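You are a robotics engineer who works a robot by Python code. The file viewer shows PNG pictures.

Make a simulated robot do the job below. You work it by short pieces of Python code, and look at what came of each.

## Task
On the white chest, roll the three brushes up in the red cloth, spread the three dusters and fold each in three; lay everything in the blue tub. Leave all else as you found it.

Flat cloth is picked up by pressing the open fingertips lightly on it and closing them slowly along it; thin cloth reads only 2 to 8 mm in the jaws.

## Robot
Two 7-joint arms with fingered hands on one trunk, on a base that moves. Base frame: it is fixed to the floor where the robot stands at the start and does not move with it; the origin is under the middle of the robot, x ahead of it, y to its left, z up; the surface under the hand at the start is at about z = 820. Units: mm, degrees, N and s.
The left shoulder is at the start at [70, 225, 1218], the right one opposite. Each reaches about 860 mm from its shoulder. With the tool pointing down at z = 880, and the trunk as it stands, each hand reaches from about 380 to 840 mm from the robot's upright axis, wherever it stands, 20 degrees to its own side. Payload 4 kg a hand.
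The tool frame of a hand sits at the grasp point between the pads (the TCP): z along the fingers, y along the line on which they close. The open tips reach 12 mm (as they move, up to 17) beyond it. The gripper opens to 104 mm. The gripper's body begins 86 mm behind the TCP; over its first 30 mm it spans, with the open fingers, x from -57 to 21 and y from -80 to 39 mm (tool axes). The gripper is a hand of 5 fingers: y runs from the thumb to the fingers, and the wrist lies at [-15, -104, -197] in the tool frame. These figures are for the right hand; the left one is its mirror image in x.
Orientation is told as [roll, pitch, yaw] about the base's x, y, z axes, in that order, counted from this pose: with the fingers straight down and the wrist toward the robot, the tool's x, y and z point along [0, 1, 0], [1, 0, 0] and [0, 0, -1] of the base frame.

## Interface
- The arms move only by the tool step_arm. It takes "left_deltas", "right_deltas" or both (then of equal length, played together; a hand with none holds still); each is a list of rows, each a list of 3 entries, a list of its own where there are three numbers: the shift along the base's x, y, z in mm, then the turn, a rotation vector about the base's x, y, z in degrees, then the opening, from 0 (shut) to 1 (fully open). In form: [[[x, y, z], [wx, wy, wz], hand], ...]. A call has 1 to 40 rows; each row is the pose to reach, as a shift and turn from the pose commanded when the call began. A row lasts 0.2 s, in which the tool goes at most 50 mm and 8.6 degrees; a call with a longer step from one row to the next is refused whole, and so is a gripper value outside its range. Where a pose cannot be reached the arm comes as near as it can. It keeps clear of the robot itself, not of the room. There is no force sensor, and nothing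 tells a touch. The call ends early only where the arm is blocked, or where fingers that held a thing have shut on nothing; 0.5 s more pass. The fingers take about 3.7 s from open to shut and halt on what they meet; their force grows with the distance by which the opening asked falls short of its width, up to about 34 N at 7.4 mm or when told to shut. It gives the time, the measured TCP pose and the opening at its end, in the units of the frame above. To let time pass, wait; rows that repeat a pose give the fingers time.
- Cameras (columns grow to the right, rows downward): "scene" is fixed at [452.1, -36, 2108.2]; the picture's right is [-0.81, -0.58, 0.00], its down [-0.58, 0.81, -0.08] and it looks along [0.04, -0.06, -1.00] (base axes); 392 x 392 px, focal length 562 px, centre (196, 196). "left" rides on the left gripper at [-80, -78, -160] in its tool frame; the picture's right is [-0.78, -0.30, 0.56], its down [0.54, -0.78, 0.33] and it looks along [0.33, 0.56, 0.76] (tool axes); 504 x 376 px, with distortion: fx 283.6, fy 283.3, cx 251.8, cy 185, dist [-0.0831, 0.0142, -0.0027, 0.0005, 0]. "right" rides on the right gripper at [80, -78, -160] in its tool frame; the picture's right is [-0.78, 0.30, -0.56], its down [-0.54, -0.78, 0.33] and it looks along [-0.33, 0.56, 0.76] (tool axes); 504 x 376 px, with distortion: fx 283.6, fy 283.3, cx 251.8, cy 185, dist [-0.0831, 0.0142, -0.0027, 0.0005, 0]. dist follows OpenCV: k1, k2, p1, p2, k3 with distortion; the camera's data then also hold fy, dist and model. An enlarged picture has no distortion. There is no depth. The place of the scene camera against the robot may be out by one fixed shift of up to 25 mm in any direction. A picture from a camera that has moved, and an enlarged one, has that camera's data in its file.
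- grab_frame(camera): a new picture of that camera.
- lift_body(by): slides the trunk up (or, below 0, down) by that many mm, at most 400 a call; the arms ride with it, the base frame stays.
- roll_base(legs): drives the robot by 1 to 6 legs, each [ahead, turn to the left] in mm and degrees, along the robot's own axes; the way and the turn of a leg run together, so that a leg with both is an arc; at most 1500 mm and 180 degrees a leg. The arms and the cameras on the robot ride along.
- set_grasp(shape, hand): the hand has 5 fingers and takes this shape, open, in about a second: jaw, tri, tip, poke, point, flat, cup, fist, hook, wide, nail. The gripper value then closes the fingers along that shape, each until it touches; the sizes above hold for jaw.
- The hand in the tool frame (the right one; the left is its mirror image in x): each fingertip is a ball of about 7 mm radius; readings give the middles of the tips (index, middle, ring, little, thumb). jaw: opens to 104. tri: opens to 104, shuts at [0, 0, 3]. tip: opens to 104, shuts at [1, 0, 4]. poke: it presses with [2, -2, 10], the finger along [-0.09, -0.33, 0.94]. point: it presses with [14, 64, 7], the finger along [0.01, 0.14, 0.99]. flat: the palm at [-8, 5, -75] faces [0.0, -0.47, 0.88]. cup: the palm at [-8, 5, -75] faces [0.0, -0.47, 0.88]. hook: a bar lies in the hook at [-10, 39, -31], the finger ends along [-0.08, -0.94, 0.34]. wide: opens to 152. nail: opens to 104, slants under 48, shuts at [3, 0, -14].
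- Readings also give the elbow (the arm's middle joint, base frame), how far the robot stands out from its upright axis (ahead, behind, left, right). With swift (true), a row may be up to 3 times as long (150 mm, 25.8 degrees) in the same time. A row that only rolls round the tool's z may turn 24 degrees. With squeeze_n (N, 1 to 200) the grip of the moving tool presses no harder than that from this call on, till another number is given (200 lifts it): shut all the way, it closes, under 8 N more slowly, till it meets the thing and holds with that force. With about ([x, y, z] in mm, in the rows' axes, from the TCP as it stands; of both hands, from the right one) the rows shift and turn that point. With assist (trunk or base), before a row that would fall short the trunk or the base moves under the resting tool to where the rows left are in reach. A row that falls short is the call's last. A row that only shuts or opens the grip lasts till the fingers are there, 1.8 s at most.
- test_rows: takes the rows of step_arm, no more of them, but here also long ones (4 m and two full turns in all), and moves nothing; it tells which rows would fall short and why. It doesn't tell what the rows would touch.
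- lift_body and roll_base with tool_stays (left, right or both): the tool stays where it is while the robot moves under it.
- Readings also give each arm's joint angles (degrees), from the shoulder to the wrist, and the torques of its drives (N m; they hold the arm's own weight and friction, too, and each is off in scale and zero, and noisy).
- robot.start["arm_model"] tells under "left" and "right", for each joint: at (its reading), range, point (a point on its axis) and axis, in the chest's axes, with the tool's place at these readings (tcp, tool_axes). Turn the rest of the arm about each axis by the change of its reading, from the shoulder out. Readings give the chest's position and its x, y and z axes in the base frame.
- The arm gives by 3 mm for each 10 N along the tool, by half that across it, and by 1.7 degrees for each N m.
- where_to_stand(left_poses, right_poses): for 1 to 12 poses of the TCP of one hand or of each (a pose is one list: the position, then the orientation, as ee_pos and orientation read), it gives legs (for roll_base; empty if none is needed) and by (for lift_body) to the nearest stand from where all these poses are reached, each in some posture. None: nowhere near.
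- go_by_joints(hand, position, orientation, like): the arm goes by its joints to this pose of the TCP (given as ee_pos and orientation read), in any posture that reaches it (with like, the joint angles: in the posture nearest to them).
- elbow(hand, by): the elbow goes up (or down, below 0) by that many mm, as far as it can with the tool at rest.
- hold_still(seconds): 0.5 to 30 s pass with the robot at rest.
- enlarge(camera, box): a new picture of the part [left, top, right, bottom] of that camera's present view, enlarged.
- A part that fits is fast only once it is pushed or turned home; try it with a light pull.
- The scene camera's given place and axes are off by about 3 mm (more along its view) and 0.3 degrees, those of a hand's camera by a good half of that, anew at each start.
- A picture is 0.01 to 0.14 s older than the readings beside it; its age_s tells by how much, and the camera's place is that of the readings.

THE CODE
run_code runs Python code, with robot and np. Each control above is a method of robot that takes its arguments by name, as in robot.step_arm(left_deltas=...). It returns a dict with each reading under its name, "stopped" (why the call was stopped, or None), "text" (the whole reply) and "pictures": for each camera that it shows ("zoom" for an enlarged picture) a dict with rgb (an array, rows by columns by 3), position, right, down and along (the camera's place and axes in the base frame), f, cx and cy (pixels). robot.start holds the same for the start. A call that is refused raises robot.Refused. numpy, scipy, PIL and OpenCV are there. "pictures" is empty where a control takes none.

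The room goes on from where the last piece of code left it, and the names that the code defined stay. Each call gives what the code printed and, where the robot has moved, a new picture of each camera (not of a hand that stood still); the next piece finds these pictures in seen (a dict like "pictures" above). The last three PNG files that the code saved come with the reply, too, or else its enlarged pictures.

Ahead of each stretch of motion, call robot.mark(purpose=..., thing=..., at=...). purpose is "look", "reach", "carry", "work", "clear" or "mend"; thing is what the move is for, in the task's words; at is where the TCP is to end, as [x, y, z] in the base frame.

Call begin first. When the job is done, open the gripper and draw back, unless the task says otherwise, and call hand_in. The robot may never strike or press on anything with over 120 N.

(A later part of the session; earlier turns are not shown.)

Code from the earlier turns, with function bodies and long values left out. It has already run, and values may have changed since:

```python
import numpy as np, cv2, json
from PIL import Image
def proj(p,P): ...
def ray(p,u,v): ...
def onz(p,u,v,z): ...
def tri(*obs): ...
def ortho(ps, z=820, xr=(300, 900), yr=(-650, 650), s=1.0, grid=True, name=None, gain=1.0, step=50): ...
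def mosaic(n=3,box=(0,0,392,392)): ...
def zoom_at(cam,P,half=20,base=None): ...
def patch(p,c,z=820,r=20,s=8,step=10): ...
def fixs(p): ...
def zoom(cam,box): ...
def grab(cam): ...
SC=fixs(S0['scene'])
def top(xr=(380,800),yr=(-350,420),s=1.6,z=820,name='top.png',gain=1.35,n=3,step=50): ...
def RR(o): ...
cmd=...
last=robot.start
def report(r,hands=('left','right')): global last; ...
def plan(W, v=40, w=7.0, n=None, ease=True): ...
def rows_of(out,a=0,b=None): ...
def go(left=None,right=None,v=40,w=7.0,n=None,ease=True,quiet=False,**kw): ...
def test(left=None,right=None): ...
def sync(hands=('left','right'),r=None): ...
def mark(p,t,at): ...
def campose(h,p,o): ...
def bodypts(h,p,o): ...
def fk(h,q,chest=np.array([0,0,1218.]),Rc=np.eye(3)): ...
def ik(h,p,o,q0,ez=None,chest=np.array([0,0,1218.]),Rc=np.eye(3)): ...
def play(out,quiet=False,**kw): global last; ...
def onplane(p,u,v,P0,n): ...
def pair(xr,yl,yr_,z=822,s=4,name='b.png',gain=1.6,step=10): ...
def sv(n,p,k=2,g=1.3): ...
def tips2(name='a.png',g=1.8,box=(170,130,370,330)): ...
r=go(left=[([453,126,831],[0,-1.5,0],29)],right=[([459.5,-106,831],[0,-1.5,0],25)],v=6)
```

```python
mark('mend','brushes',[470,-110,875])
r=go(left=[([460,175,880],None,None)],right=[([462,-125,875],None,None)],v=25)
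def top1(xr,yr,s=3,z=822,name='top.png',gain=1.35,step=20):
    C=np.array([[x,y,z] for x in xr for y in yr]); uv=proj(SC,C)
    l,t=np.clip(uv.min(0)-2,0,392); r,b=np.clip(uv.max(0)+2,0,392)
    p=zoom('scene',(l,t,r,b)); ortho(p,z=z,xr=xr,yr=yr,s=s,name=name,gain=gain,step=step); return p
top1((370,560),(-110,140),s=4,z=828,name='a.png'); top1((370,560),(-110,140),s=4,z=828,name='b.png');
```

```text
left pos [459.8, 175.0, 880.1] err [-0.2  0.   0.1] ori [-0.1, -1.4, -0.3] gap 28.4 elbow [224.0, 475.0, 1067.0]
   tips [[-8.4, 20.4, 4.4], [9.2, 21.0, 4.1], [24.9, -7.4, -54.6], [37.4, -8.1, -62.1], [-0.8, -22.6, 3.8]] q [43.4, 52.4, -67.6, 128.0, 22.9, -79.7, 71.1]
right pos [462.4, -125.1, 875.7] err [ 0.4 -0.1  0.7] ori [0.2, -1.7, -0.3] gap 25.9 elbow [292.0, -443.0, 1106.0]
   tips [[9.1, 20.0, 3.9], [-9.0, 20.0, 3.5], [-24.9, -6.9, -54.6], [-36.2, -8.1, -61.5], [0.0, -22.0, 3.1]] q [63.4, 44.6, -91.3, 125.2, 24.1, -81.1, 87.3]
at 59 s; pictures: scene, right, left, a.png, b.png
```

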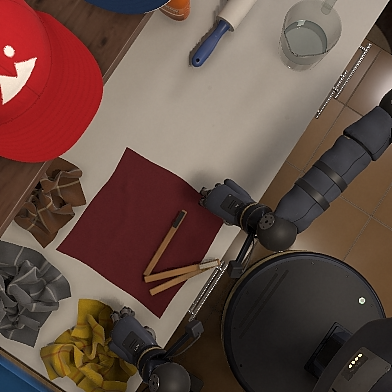

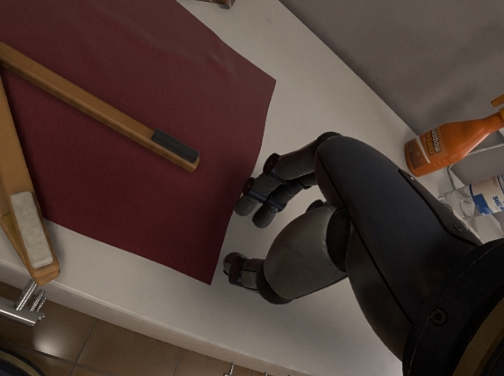

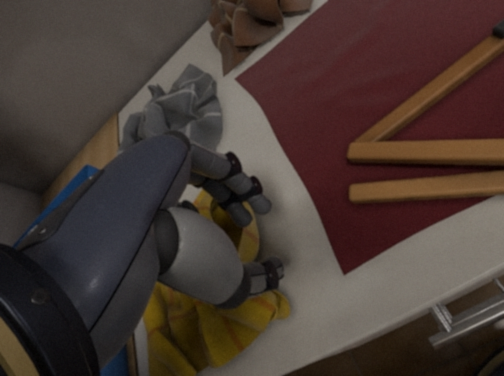

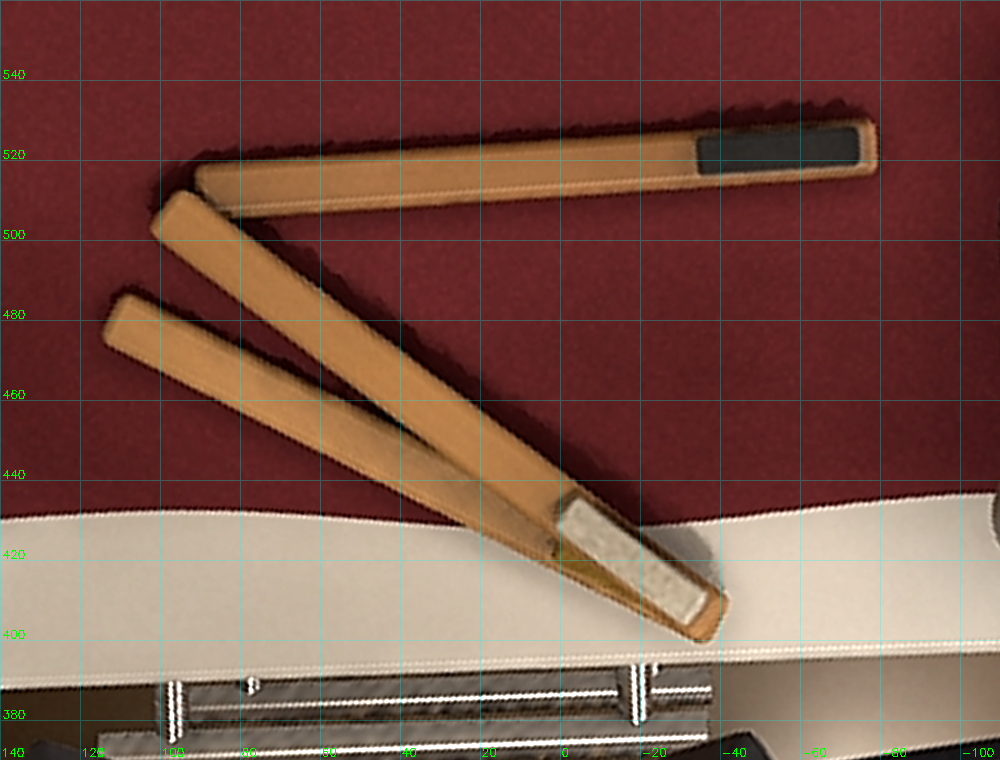

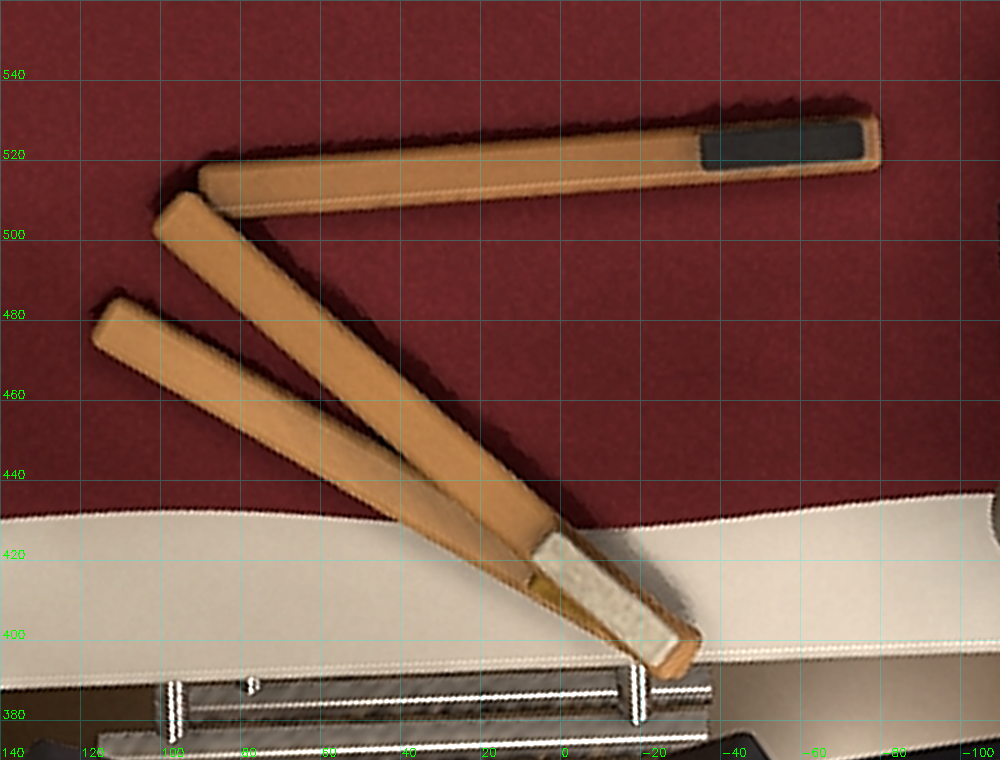

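```python
mark('mend','brushes',[429,50,833])
r=go(left=[([432,62,868],[0,0,-42],58),([429,50,833],[0,0,-47],63)],v=45,w=8.3,ease=False,quiet=True)
r=go(left=[(None,None,0)],n=1,squeeze_n=10)
top1((340,560),(-110,170),s=3.5,z=828,name='a.png'); sv('b.png',zoom('left',[150,60,450,340]),k=2,g=1.8)
```

```text
left pos [429.2, 49.8, 832.8] err [ 0.2 -0.2 -0.2] ori [-0.3, 0.1, -47.0] gap 16.6 elbow [268.0, 430.0, 1049.0]
   tips [[-9.3, 13.7, 4.5], [9.5, 15.1, 3.7], [24.6, -4.3, -66.0], [37.5, -5.4, -70.7], [0.9, -21.0, 3.1]] q [48.7, 41.7, -79.0, 118.1, 36.4, -56.2, 32.9]
at 67 s; pictures: scene, left, a.png, b.png
```

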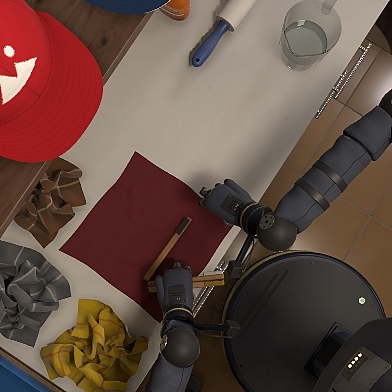

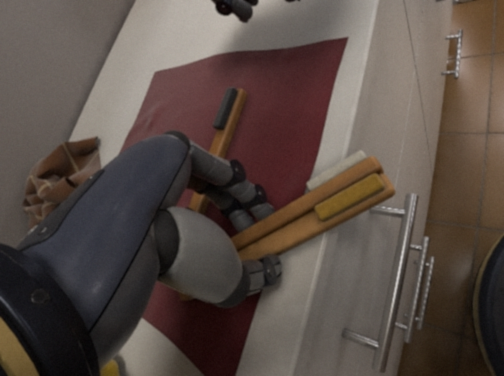

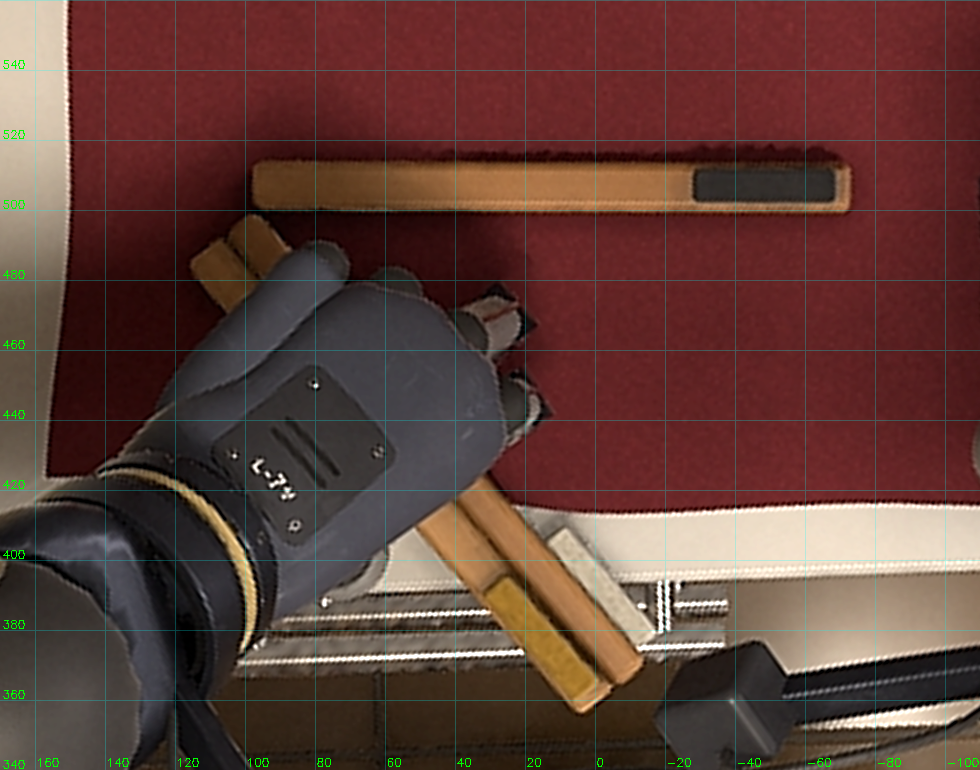

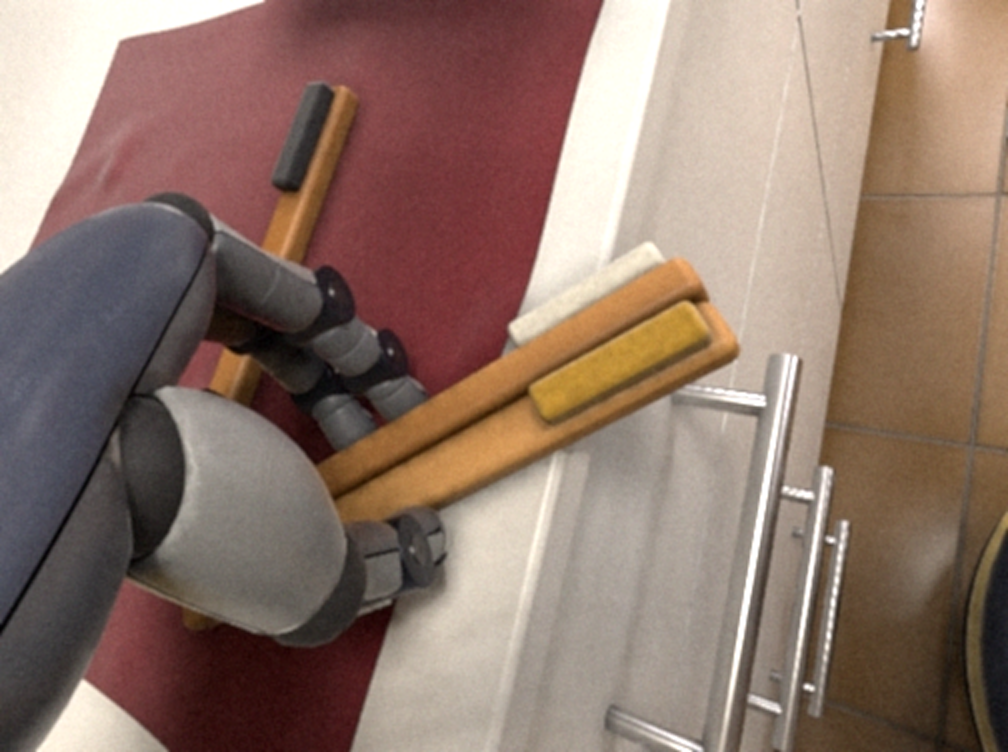

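```python
mark('mend','brushes',[532,13,850])
r=go(left=[([440,44,842],[0,0,-42],None),([482,24,856],[0,4,-14],None),([532,13,853],[0,14,3],None)],right=[([462,-145,877],None,None),([462,-175,880],None,None),([462,-185,880],None,None)],v=[7,16,16],w=6)
top1((380,740),(-200,220),s=2.6,z=830,name='a.png'); sv('b.png',zoom('left',[150,60,450,340]),k=2,g=1.8)
```

```text
left pos [532.1, 12.9, 852.9] err [ 0.1 -0.1 -0.1] ori [-0.2, 14.3, 2.6] gap 16.6 elbow [333.0, 298.1, 1031.0]
   tips [[-9.3, 13.7, 4.5], [9.5, 15.1, 3.7], [24.6, -4.3, -66.0], [37.5, -5.4, -70.7], [1.4, -20.4, 3.1]] q [53.3, 16.0, -67.5, 90.9, 33.8, -90.2, 65.8]
right pos [462.0, -185.0, 880.2] err [0.  0.  0.2] ori [0.2, -1.7, -0.3] gap 25.9 elbow [250.0, -488.0, 1130.0]
   tips [[9.1, 20.0, 3.9], [-9.0, 20.0, 3.5], [-24.9, -6.9, -54.6], [-36.2, -8.1, -61.5], [0.0, -22.0, 3.1]] q [64.4, 56.1, -91.4, 128.0, 25.7, -73.2, 83.2]
at 73 s; pictures: scene, right, left, a.png, b.png
```

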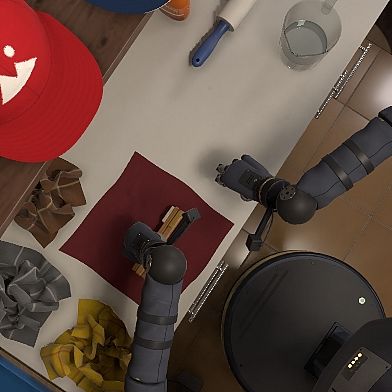

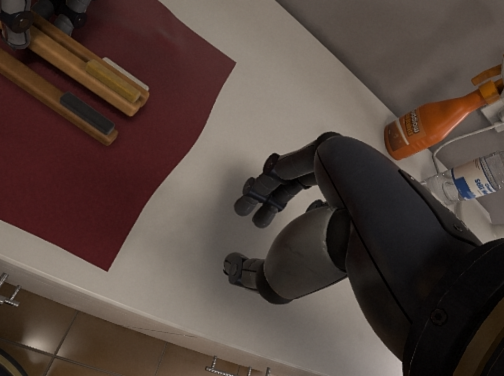

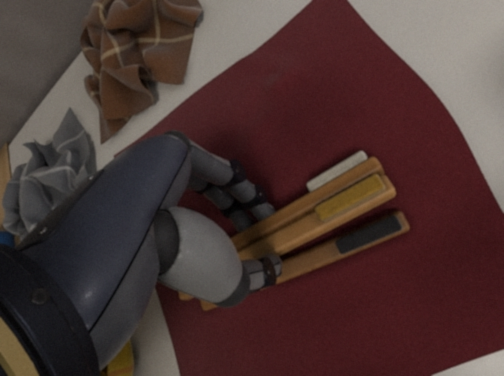

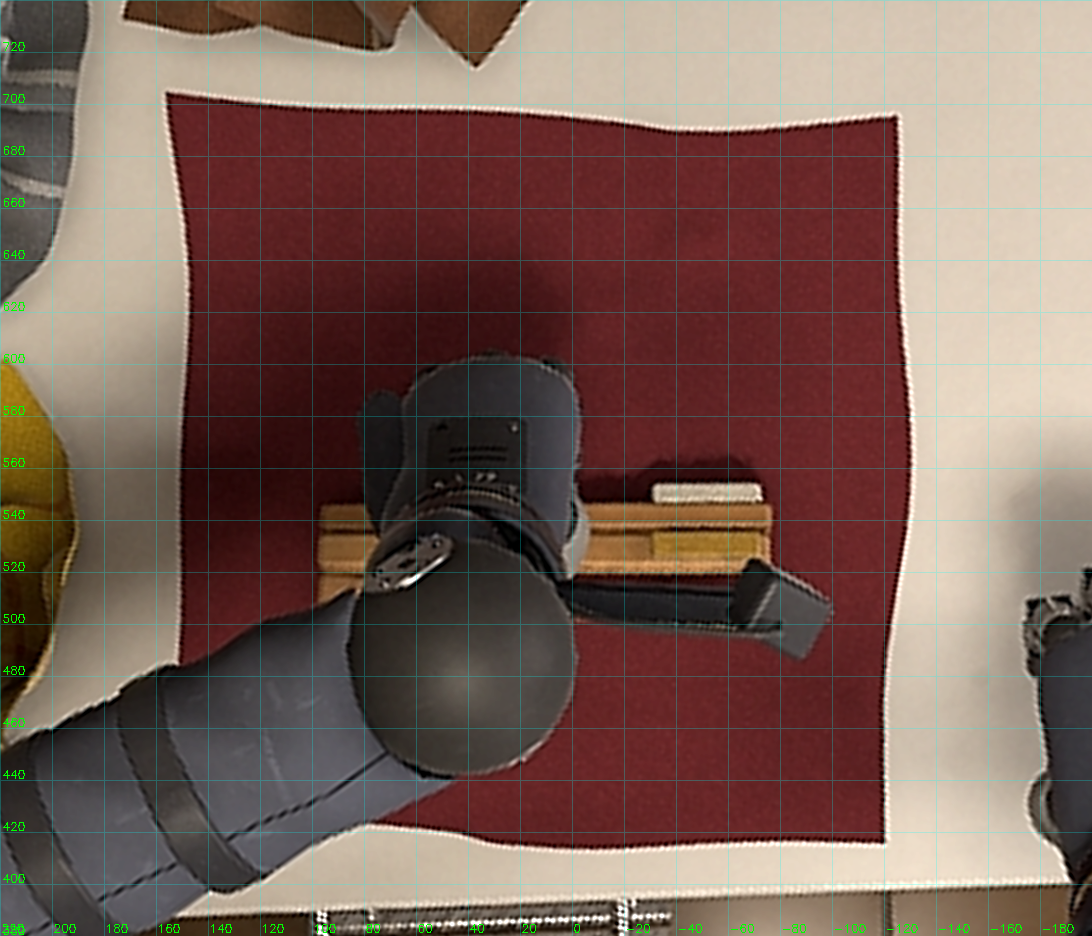

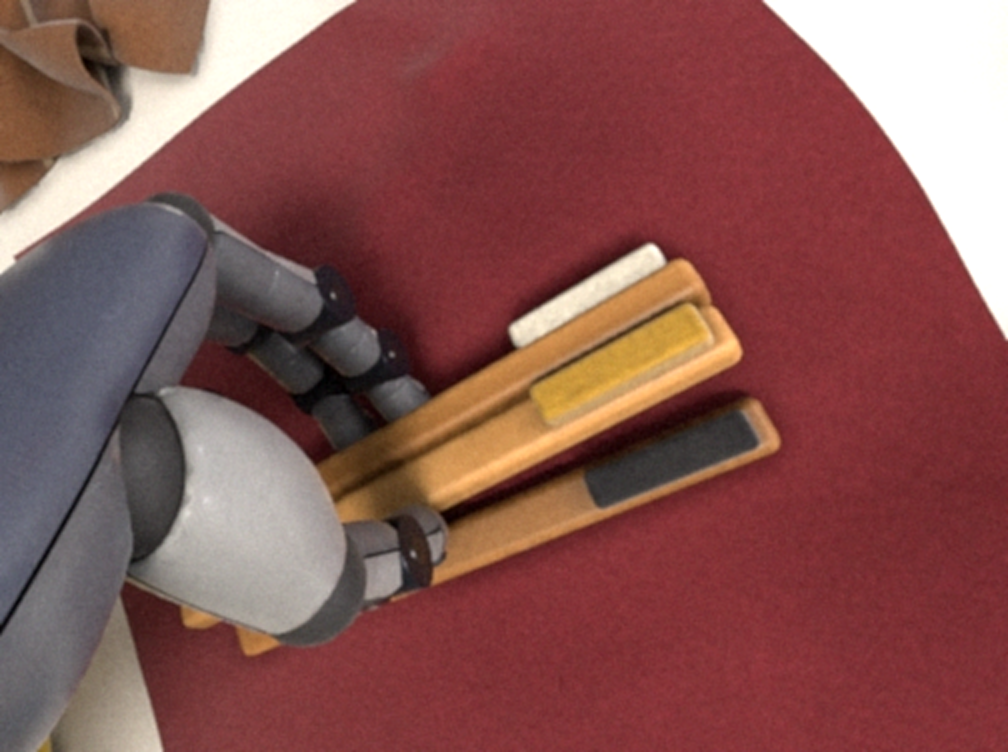

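```python
a=ortho(grab('left'),z=826,xr=(470,580),yr=(-100,130),s=4,gain=1.8,step=10); b=ortho(grab('right'),z=826,xr=(470,580),yr=(-100,130),s=4,gain=1.8,step=10)
Image.fromarray(np.vstack([a,b])).save('a.png')
```

```text
at 76 s; pictures: a.png
```

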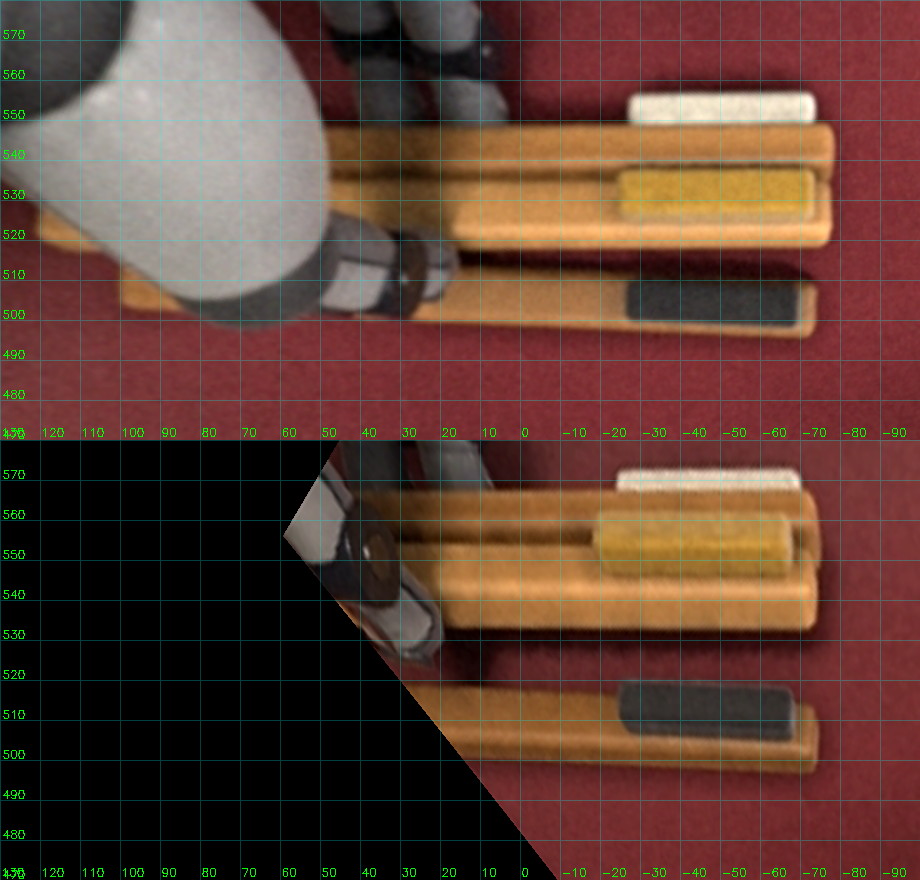

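```python
go(left=[([531,15,837],[0,14,0.6],None)],v=8,quiet=True)
mark('clear','brushes',[531,18,870])
go(left=[(None,None,30)],n=1,quiet=True)
mark('reach','red cloth',[448,130,845])
go(left=[([531,18,866],[0,12,0],30),([470,105,868],[0,2,-1],28),([447,130,845],[0,-1.5,-1.5],28)],right=[([458,-170,876],None,27),([445,-118,862],None,27),([440.5,-97,845],[0,-1.5,-1.5],27)],v=[15,35,20])
top1((380,740),(-200,220),s=2.6,z=826,name='a.png'); tips2('b.png')
```

```text
left pos [446.4, 129.9, 844.9] err [-0.6 -0.1 -0.1] ori [-0.2, -1.1, -1.7] gap 27.2 elbow [237.0, 442.0, 1032.0]
   tips [[-9.4, 21.3, 4.8], [9.6, 22.1, 4.4], [24.5, -7.4, -55.4], [37.2, -8.9, -62.3], [0.4, -21.5, 2.9]] q [40.5, 44.4, -71.8, 125.2, 15.3, -82.0, 73.6]
right pos [440.7, -96.6, 845.6] err [0.2 0.4 0.6] ori [0.1, -1.6, -1.5] gap 27.4 elbow [301.0, -416.0, 1078.0]
   tips [[9.3, 20.9, 3.9], [-9.8, 21.1, 4.6], [-24.9, -6.9, -54.6], [-36.2, -8.1, -61.5], [0.5, -22.9, 2.8]] q [59.1, 38.7, -93.7, 124.1, 18.3, -85.5, 92.5]
at 83 s; pictures: scene, right, left, a.png, b.png
```

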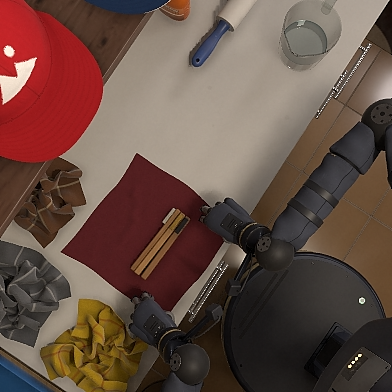

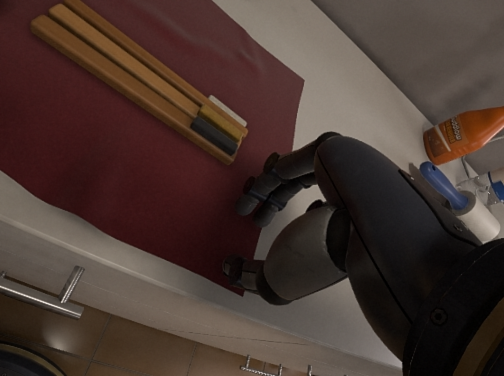

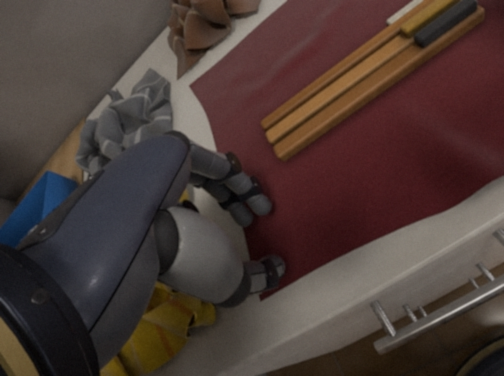

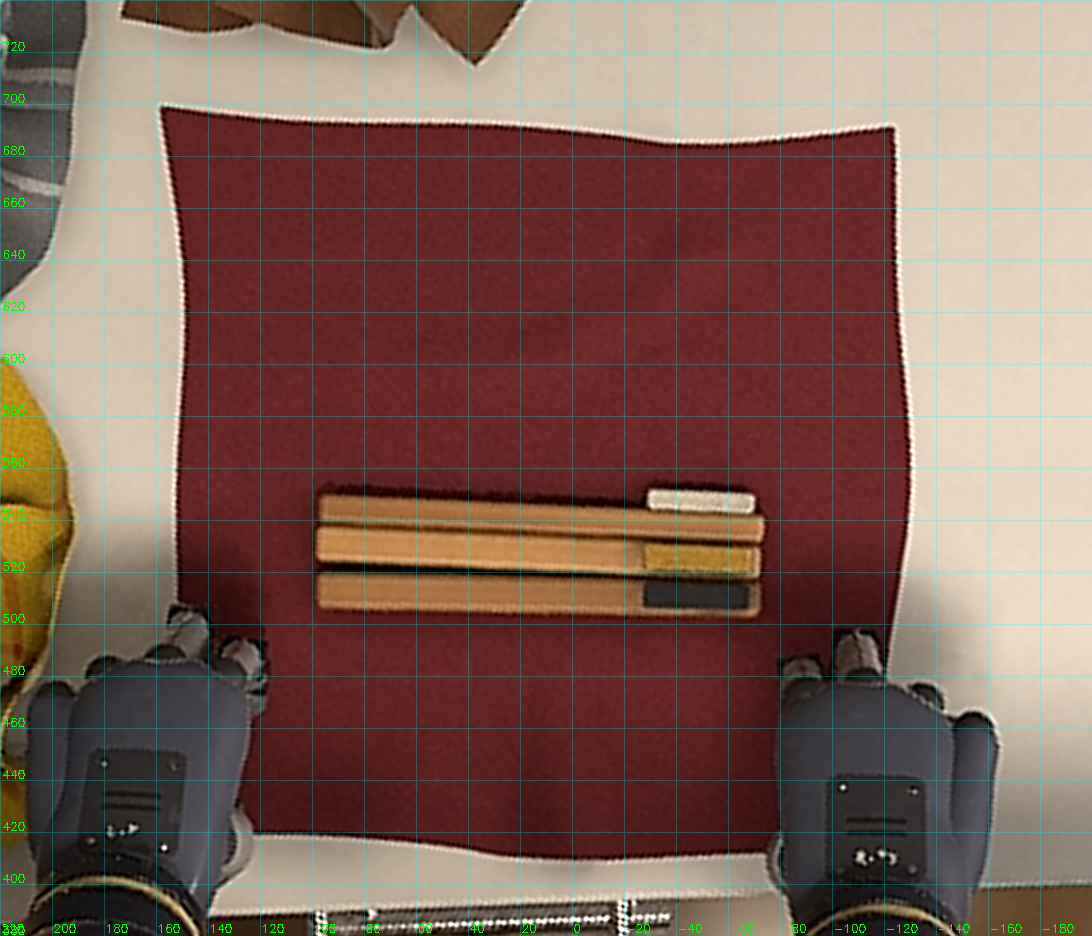

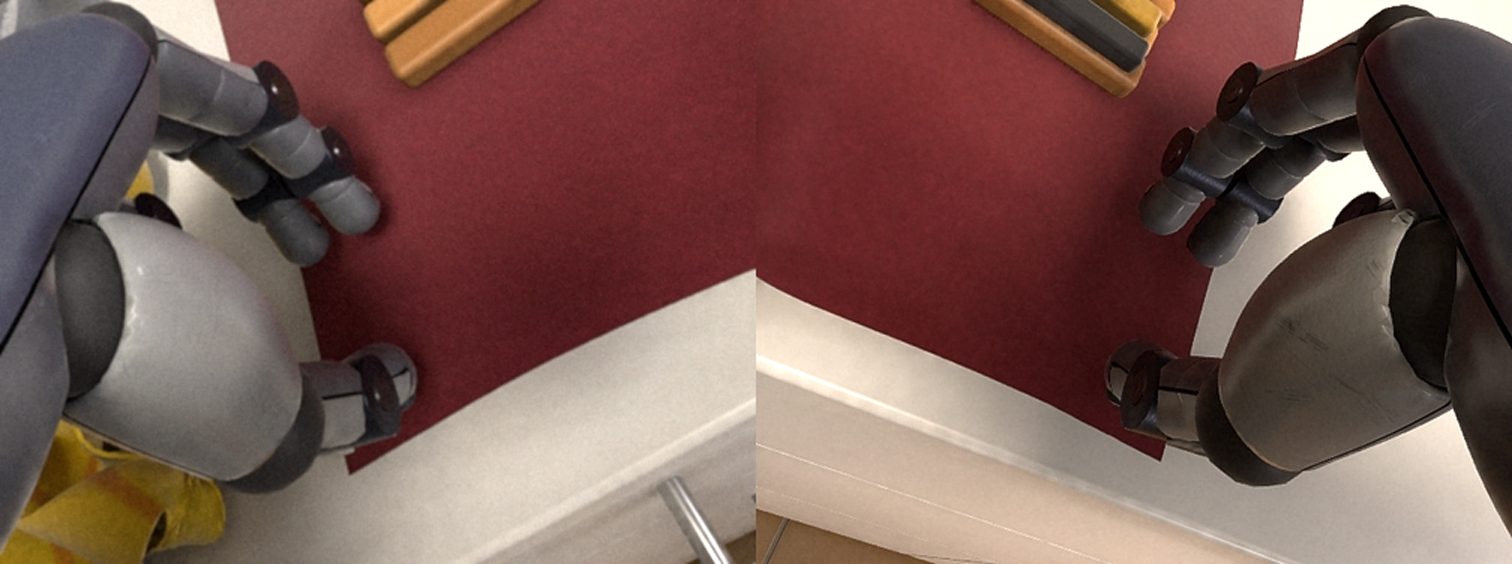

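```python
mark('reach','red cloth',[442,131,831])
go(left=[([442,131,831.3],None,None)],right=[([437,-97,831.8],None,None)],v=6)
mark('work','red cloth',[452,131,831])
go(left=[([452,131,831.3],None,0)],right=[([447,-97,831.8],None,0)],n=8,ease=False,squeeze_n=20)
tips2('b.png')
```

```text
left pos [442.1, 130.3, 832.9] err [ 0.1 -0.7  1.6] ori [-0.2, -1.1, -1.6] gap 27.2 elbow [232.0, 442.0, 1028.0]
   tips [[-9.4, 21.3, 4.8], [9.6, 22.1, 4.4], [24.5, -7.4, -55.4], [37.2, -8.9, -62.3], [-0.3, -20.8, 2.9]] q [39.0, 44.4, -72.5, 124.4, 13.6, -80.7, 74.2]
right pos [437.1, -96.6, 833.3] err [0.1 0.4 1.5] ori [0.2, -1.6, -1.5] gap 27.5 elbow [297.0, -415.0, 1071.0]
   tips [[9.3, 20.9, 3.9], [-9.8, 21.1, 4.6], [-24.9, -6.9, -54.6], [-36.2, -8.1, -61.5], [0.5, -22.9, 2.8]] q [57.6, 38.5, -94.5, 123.1, 16.3, -84.6, 93.1]
left pos [452.4, 130.7, 831.8] err [ 0.4 -0.3  0.5] ori [-0.2, -1.1, -1.6] gap 3.1 elbow [235.0, 440.0, 1028.0]
   tips [[-8.2, 8.3, 3.1], [10.3, -0.1, -0.7], [25.3, -3.4, -66.2], [37.4, -5.0, -70.0], [-0.2, 4.9, -1.7]] q [39.6, 43.9, -72.0, 122.7, 14.3, -79.8, 73.3]
right pos [447.1, -96.9, 832.2] err [0.1 0.1 0.4] ori [0.1, -1.6, -1.6] gap 4.9 elbow [299.0, -414.0, 1072.0]
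   tips [[7.8, 8.3, 2.7], [-7.6, 7.2, 2.6], [-24.8, -6.7, -64.4], [-35.8, -6.8, -69.9], [0.5, -1.4, 0.2]] q [57.9, 38.3, -93.9, 121.5, 17.1, -83.4, 92.2]
at 87 s; pictures: scene, right, left, b.png
```

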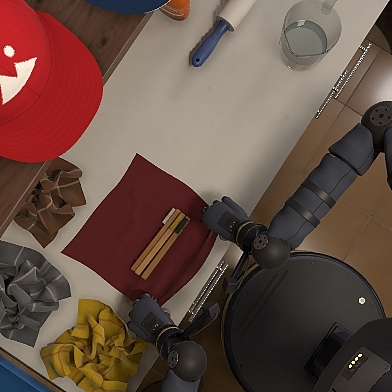

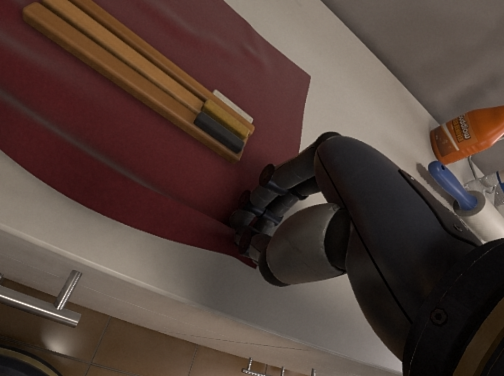

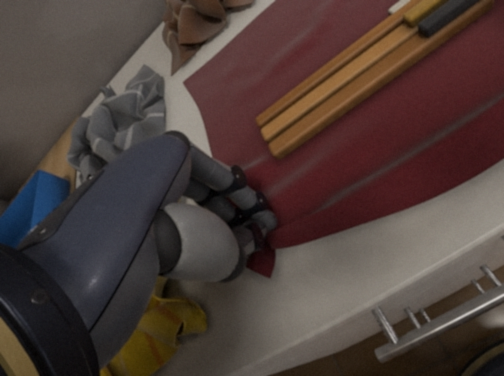

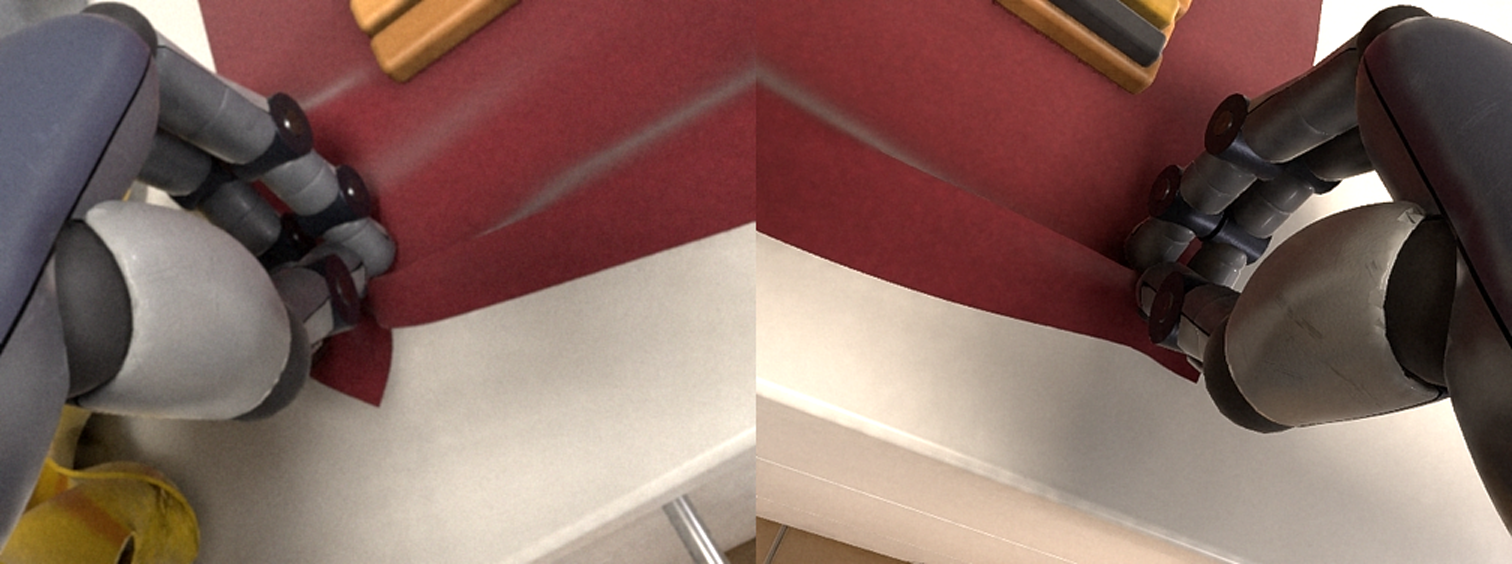

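```python
mark('work','red cloth',[552,128,846])
go(left=[([464,131,856],[0,5,-1.5],None),([503,130,876],[0,18,-1.5],None)],right=[([460,-97,856],[0,5,-1.5],None),([499,-98,876],[0,18,-1.5],None)],v=12)
tips2('b.png',box=(170,60,470,330))
```

```text
['stopped in row 7 (left hand): the held thing left the tool; the commanded pose is now the measured one']
left pos [499.0, 129.5, 874.3] err [-4.  -0.5 -1.7] ori [-0.2, 16.9, -1.7] gap 0.0 elbow [294.0, 409.0, 1059.0]
   tips [[-10.5, 8.5, 5.1], [10.0, 1.2, 1.1], [24.7, -5.0, -64.0], [36.4, -5.7, -69.2], [-2.2, 1.3, -0.6]] q [52.9, 37.1, -65.4, 107.1, 45.1, -87.7, 59.1]
right pos [495.1, -97.2, 875.6] err [-3.9  0.8 -0.4] ori [0.0, 16.8, -1.6] gap 1.6 elbow [332.0, -397.0, 1113.0]
   tips [[7.5, 8.7, 4.0], [-11.1, 4.8, 3.2], [-25.7, -4.5, -65.0], [-36.9, -5.4, -70.1], [-0.2, -0.7, 0.4]] q [67.9, 34.8, -84.8, 106.3, 51.0, -82.0, 74.3]
Traceback (most recent call last):
  File "code33", line 3, in <module>
    go(left=[([464,131,856],[0,5,-1.5],None),([503,130,876],[0,18,-1.5],None)],right=[([460,-97,856],[0,5,-1.5],None),([499,-98,876],[0,18,-1.5],None)],v=12)
    ~~^^^^^^^^^^^^^^^^^^^^^^^^^^^^^^^^^^^^^^^^^^^^^^^^^^^^^^^^^^^^^^^^^^^^^^^^^^^^^^^^^^^^^^^^^^^^^^^^^^^^^^^^^^^^^^^^^^^^^^^^^^^^^^^^^^^^^^^^^^^^^^^^^^^^^^^
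  File "code6", line 75, in go
    return play(plan(W,v,w,n,ease),quiet,**kw)
  File "code21", line 11, in play
    r2=dict(r); r2['stopped']=None; report(r2,list(out)); sync(list(out),r); raise RuntimeError('stopped')
                                                                             ^^^^^^^^^^^^^^^^^^^^^^^^^^^^^
RuntimeError: stopped
at 89 s; pictures: scene, right, left
```

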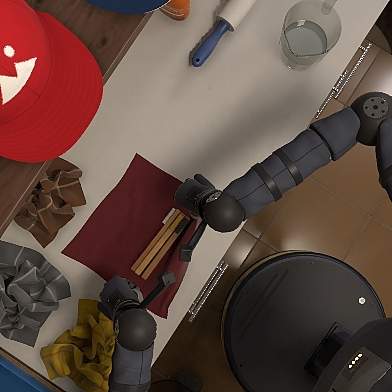

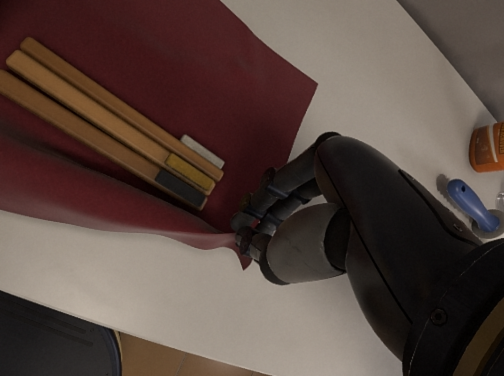

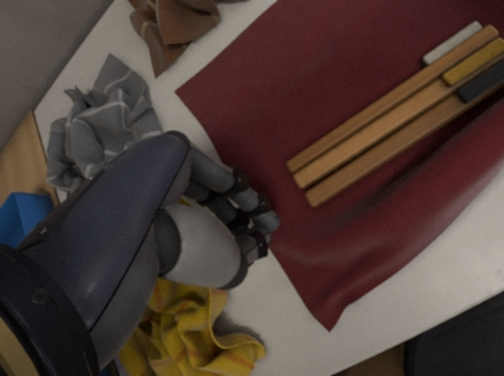

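```python
Lp=grab('left'); ortho(Lp,z=824,xr=(390,560),yr=(0,200),s=5,gain=2,step=10,name='a.png'); sv('b.png',zoom('left',[220,160,440,376]),k=2,g=2); sv('c.png',zoom('right',[120,140,340,320]),k=2,g=2)
print(last['text'][-500:])
```

```text
t_elbow: [332.0, -397.0, 1113.0]
left joints allow a turn about the tool's z of: [200.0, -130.0]
right joints allow a turn about the tool's z of: [130.0, -200.0]
trunk travel left (down, up): [-713.0, 227.0]
robot x, y, heading: [0.4, 2.9, 0.3]
stands out: [560.0, 270.0, 480.0, 460.0]
chest position: [1.0, -0.1, 1218.1]
chest axes: [[1.0, -0.0012, -0.001], [0.0012, 1.0, 0.0], [0.001, 0.0, 1.0]]
stopped in row 7 (left hand): the held thing left the tool; the commanded pose is now the measured one
at 89 s; pictures: a.png, b.png, c.png
```

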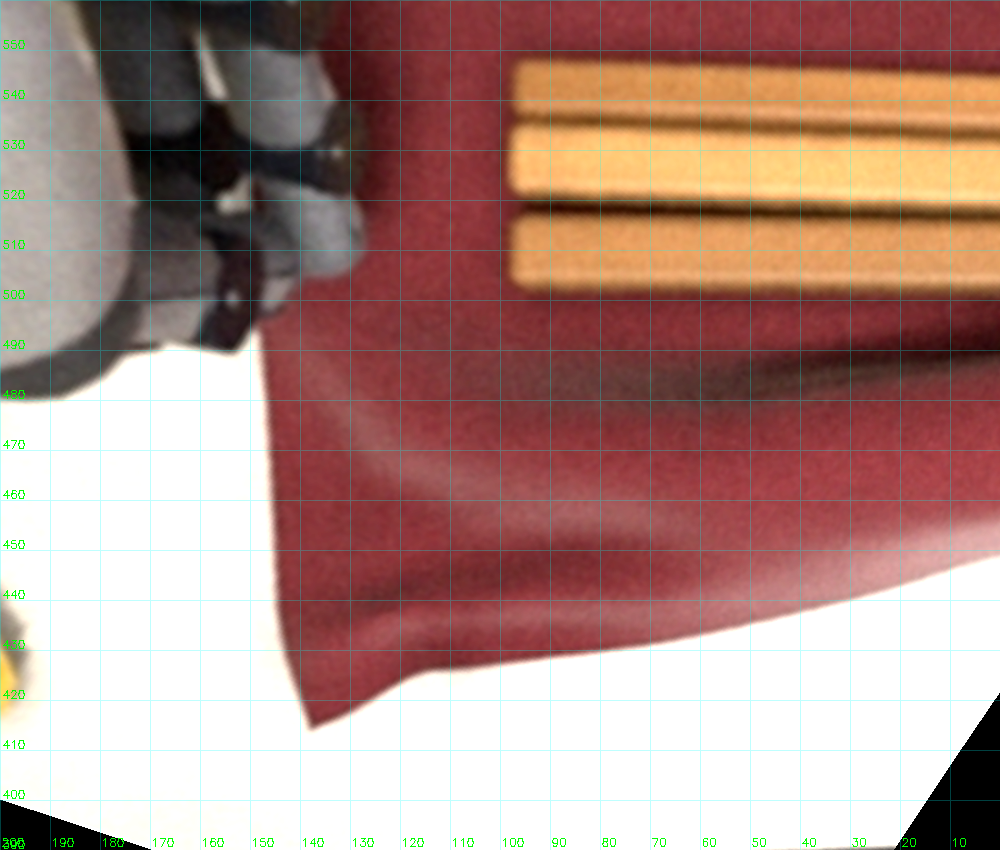

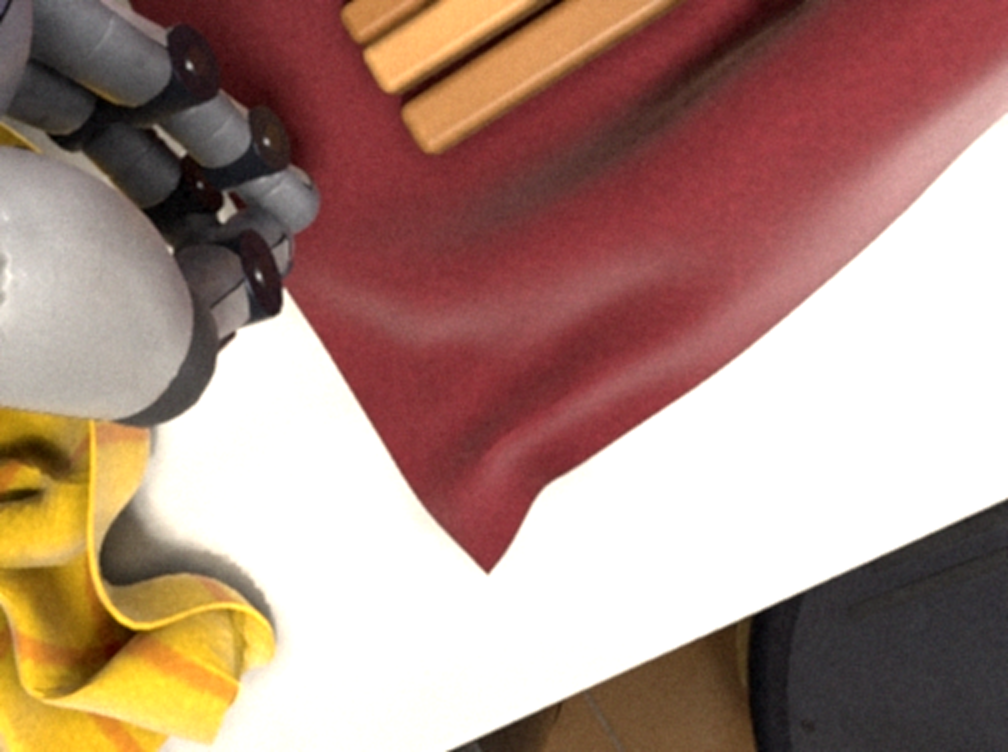

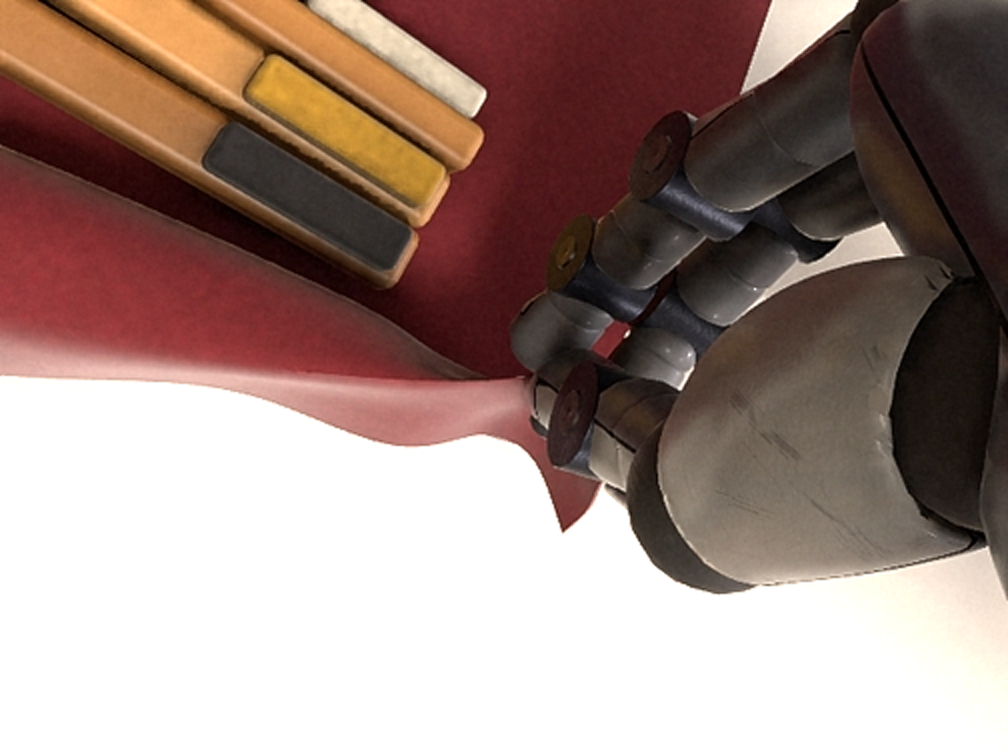

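```python
mark('mend','red cloth',[440,126,831])
r=robot.set_grasp(shape='jaw',hand='left'); cmd['left']['g']=1.0
go(left=[([470,130,870],[0,6,-1.5],45),([440,125,848],[0,-1.5,-1.5],27),([440,125,831.3],None,27)],v=[20,20,7])
tips2('a.png')
go(left=[([448,125,831.3],None,0)],n=8,ease=False,squeeze_n=12)
tips2('b.png')
```

```text
left pos [439.9, 124.8, 832.7] err [-0.1 -0.2  1.4] ori [0.1, -1.3, -1.5] gap 27.2 elbow [234.0, 437.0, 1024.0]
   tips [[-6.1, 21.2, 4.5], [11.4, 20.4, 2.2], [26.3, 22.1, 0.7], [43.6, 23.6, -12.1], [0.0, -20.3, 3.1]] q [38.7, 43.3, -72.9, 124.5, 12.4, -82.0, 74.6]
left pos [447.5, 125.1, 832.0] err [-0.5  0.1  0.7] ori [0.1, -1.3, -1.5] gap 6.7 elbow [239.0, 436.0, 1027.0]
   tips [[-6.2, 9.7, 4.1], [11.0, 7.1, 1.8], [27.8, 5.5, 0.5], [42.9, 5.7, -12.0], [-0.1, -3.7, -0.1]] q [40.2, 43.1, -73.6, 123.3, 13.4, -81.2, 74.7]
at 98 s; pictures: scene, left, a.png, b.png
```

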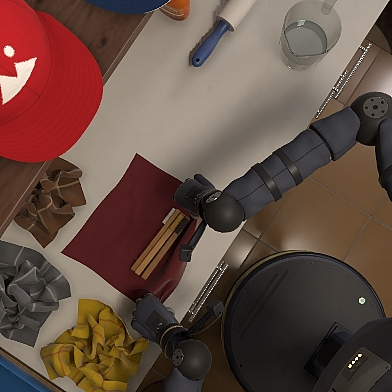

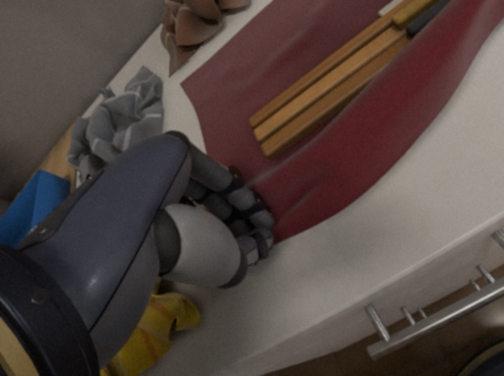

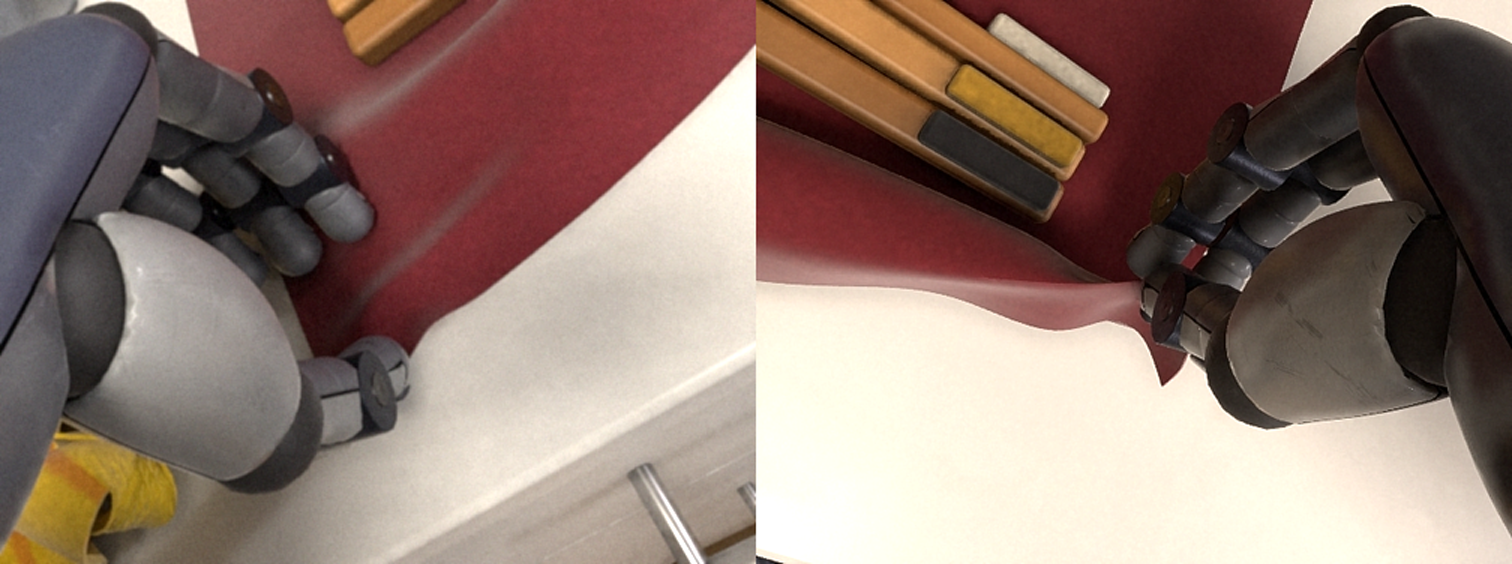

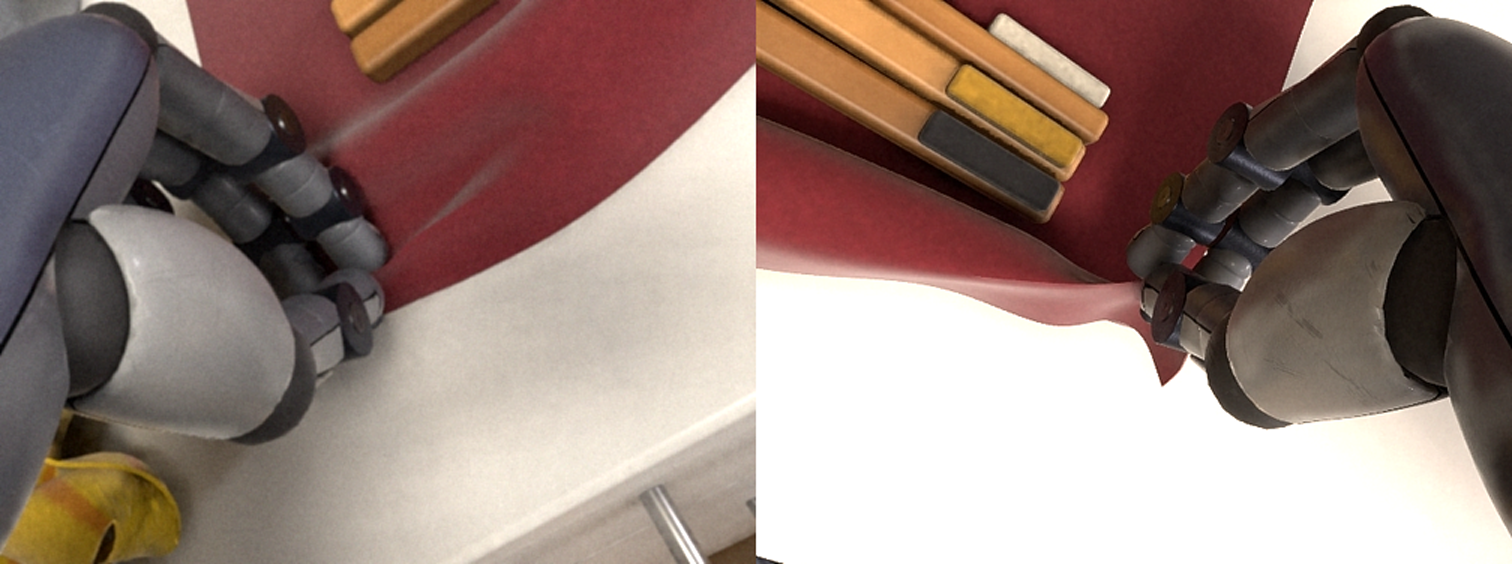

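```python
mark('work','red cloth',[503,125,876])
go(left=[([461,125,856],[0,5,-1.5],None),([502,126,876],[0,18,-1.5],None)],v=12)
tips2('b.png',box=(170,60,470,330)); top1((380,740),(-200,220),s=2.6,z=840,name='a.png');
```

```text
left pos [500.7, 125.9, 877.0] err [-1.3 -0.1  1. ] ori [0.1, 17.9, -1.6] gap 3.2 elbow [298.0, 403.0, 1058.0]
   tips [[-6.0, 8.7, 4.4], [10.9, 6.7, 2.8], [28.6, 2.9, 0.1], [42.9, 4.8, -12.3], [-1.1, -3.3, 1.3]] q [53.2, 35.7, -64.7, 105.7, 45.8, -89.2, 58.4]
at 101 s; pictures: scene, left, b.png, a.png
```

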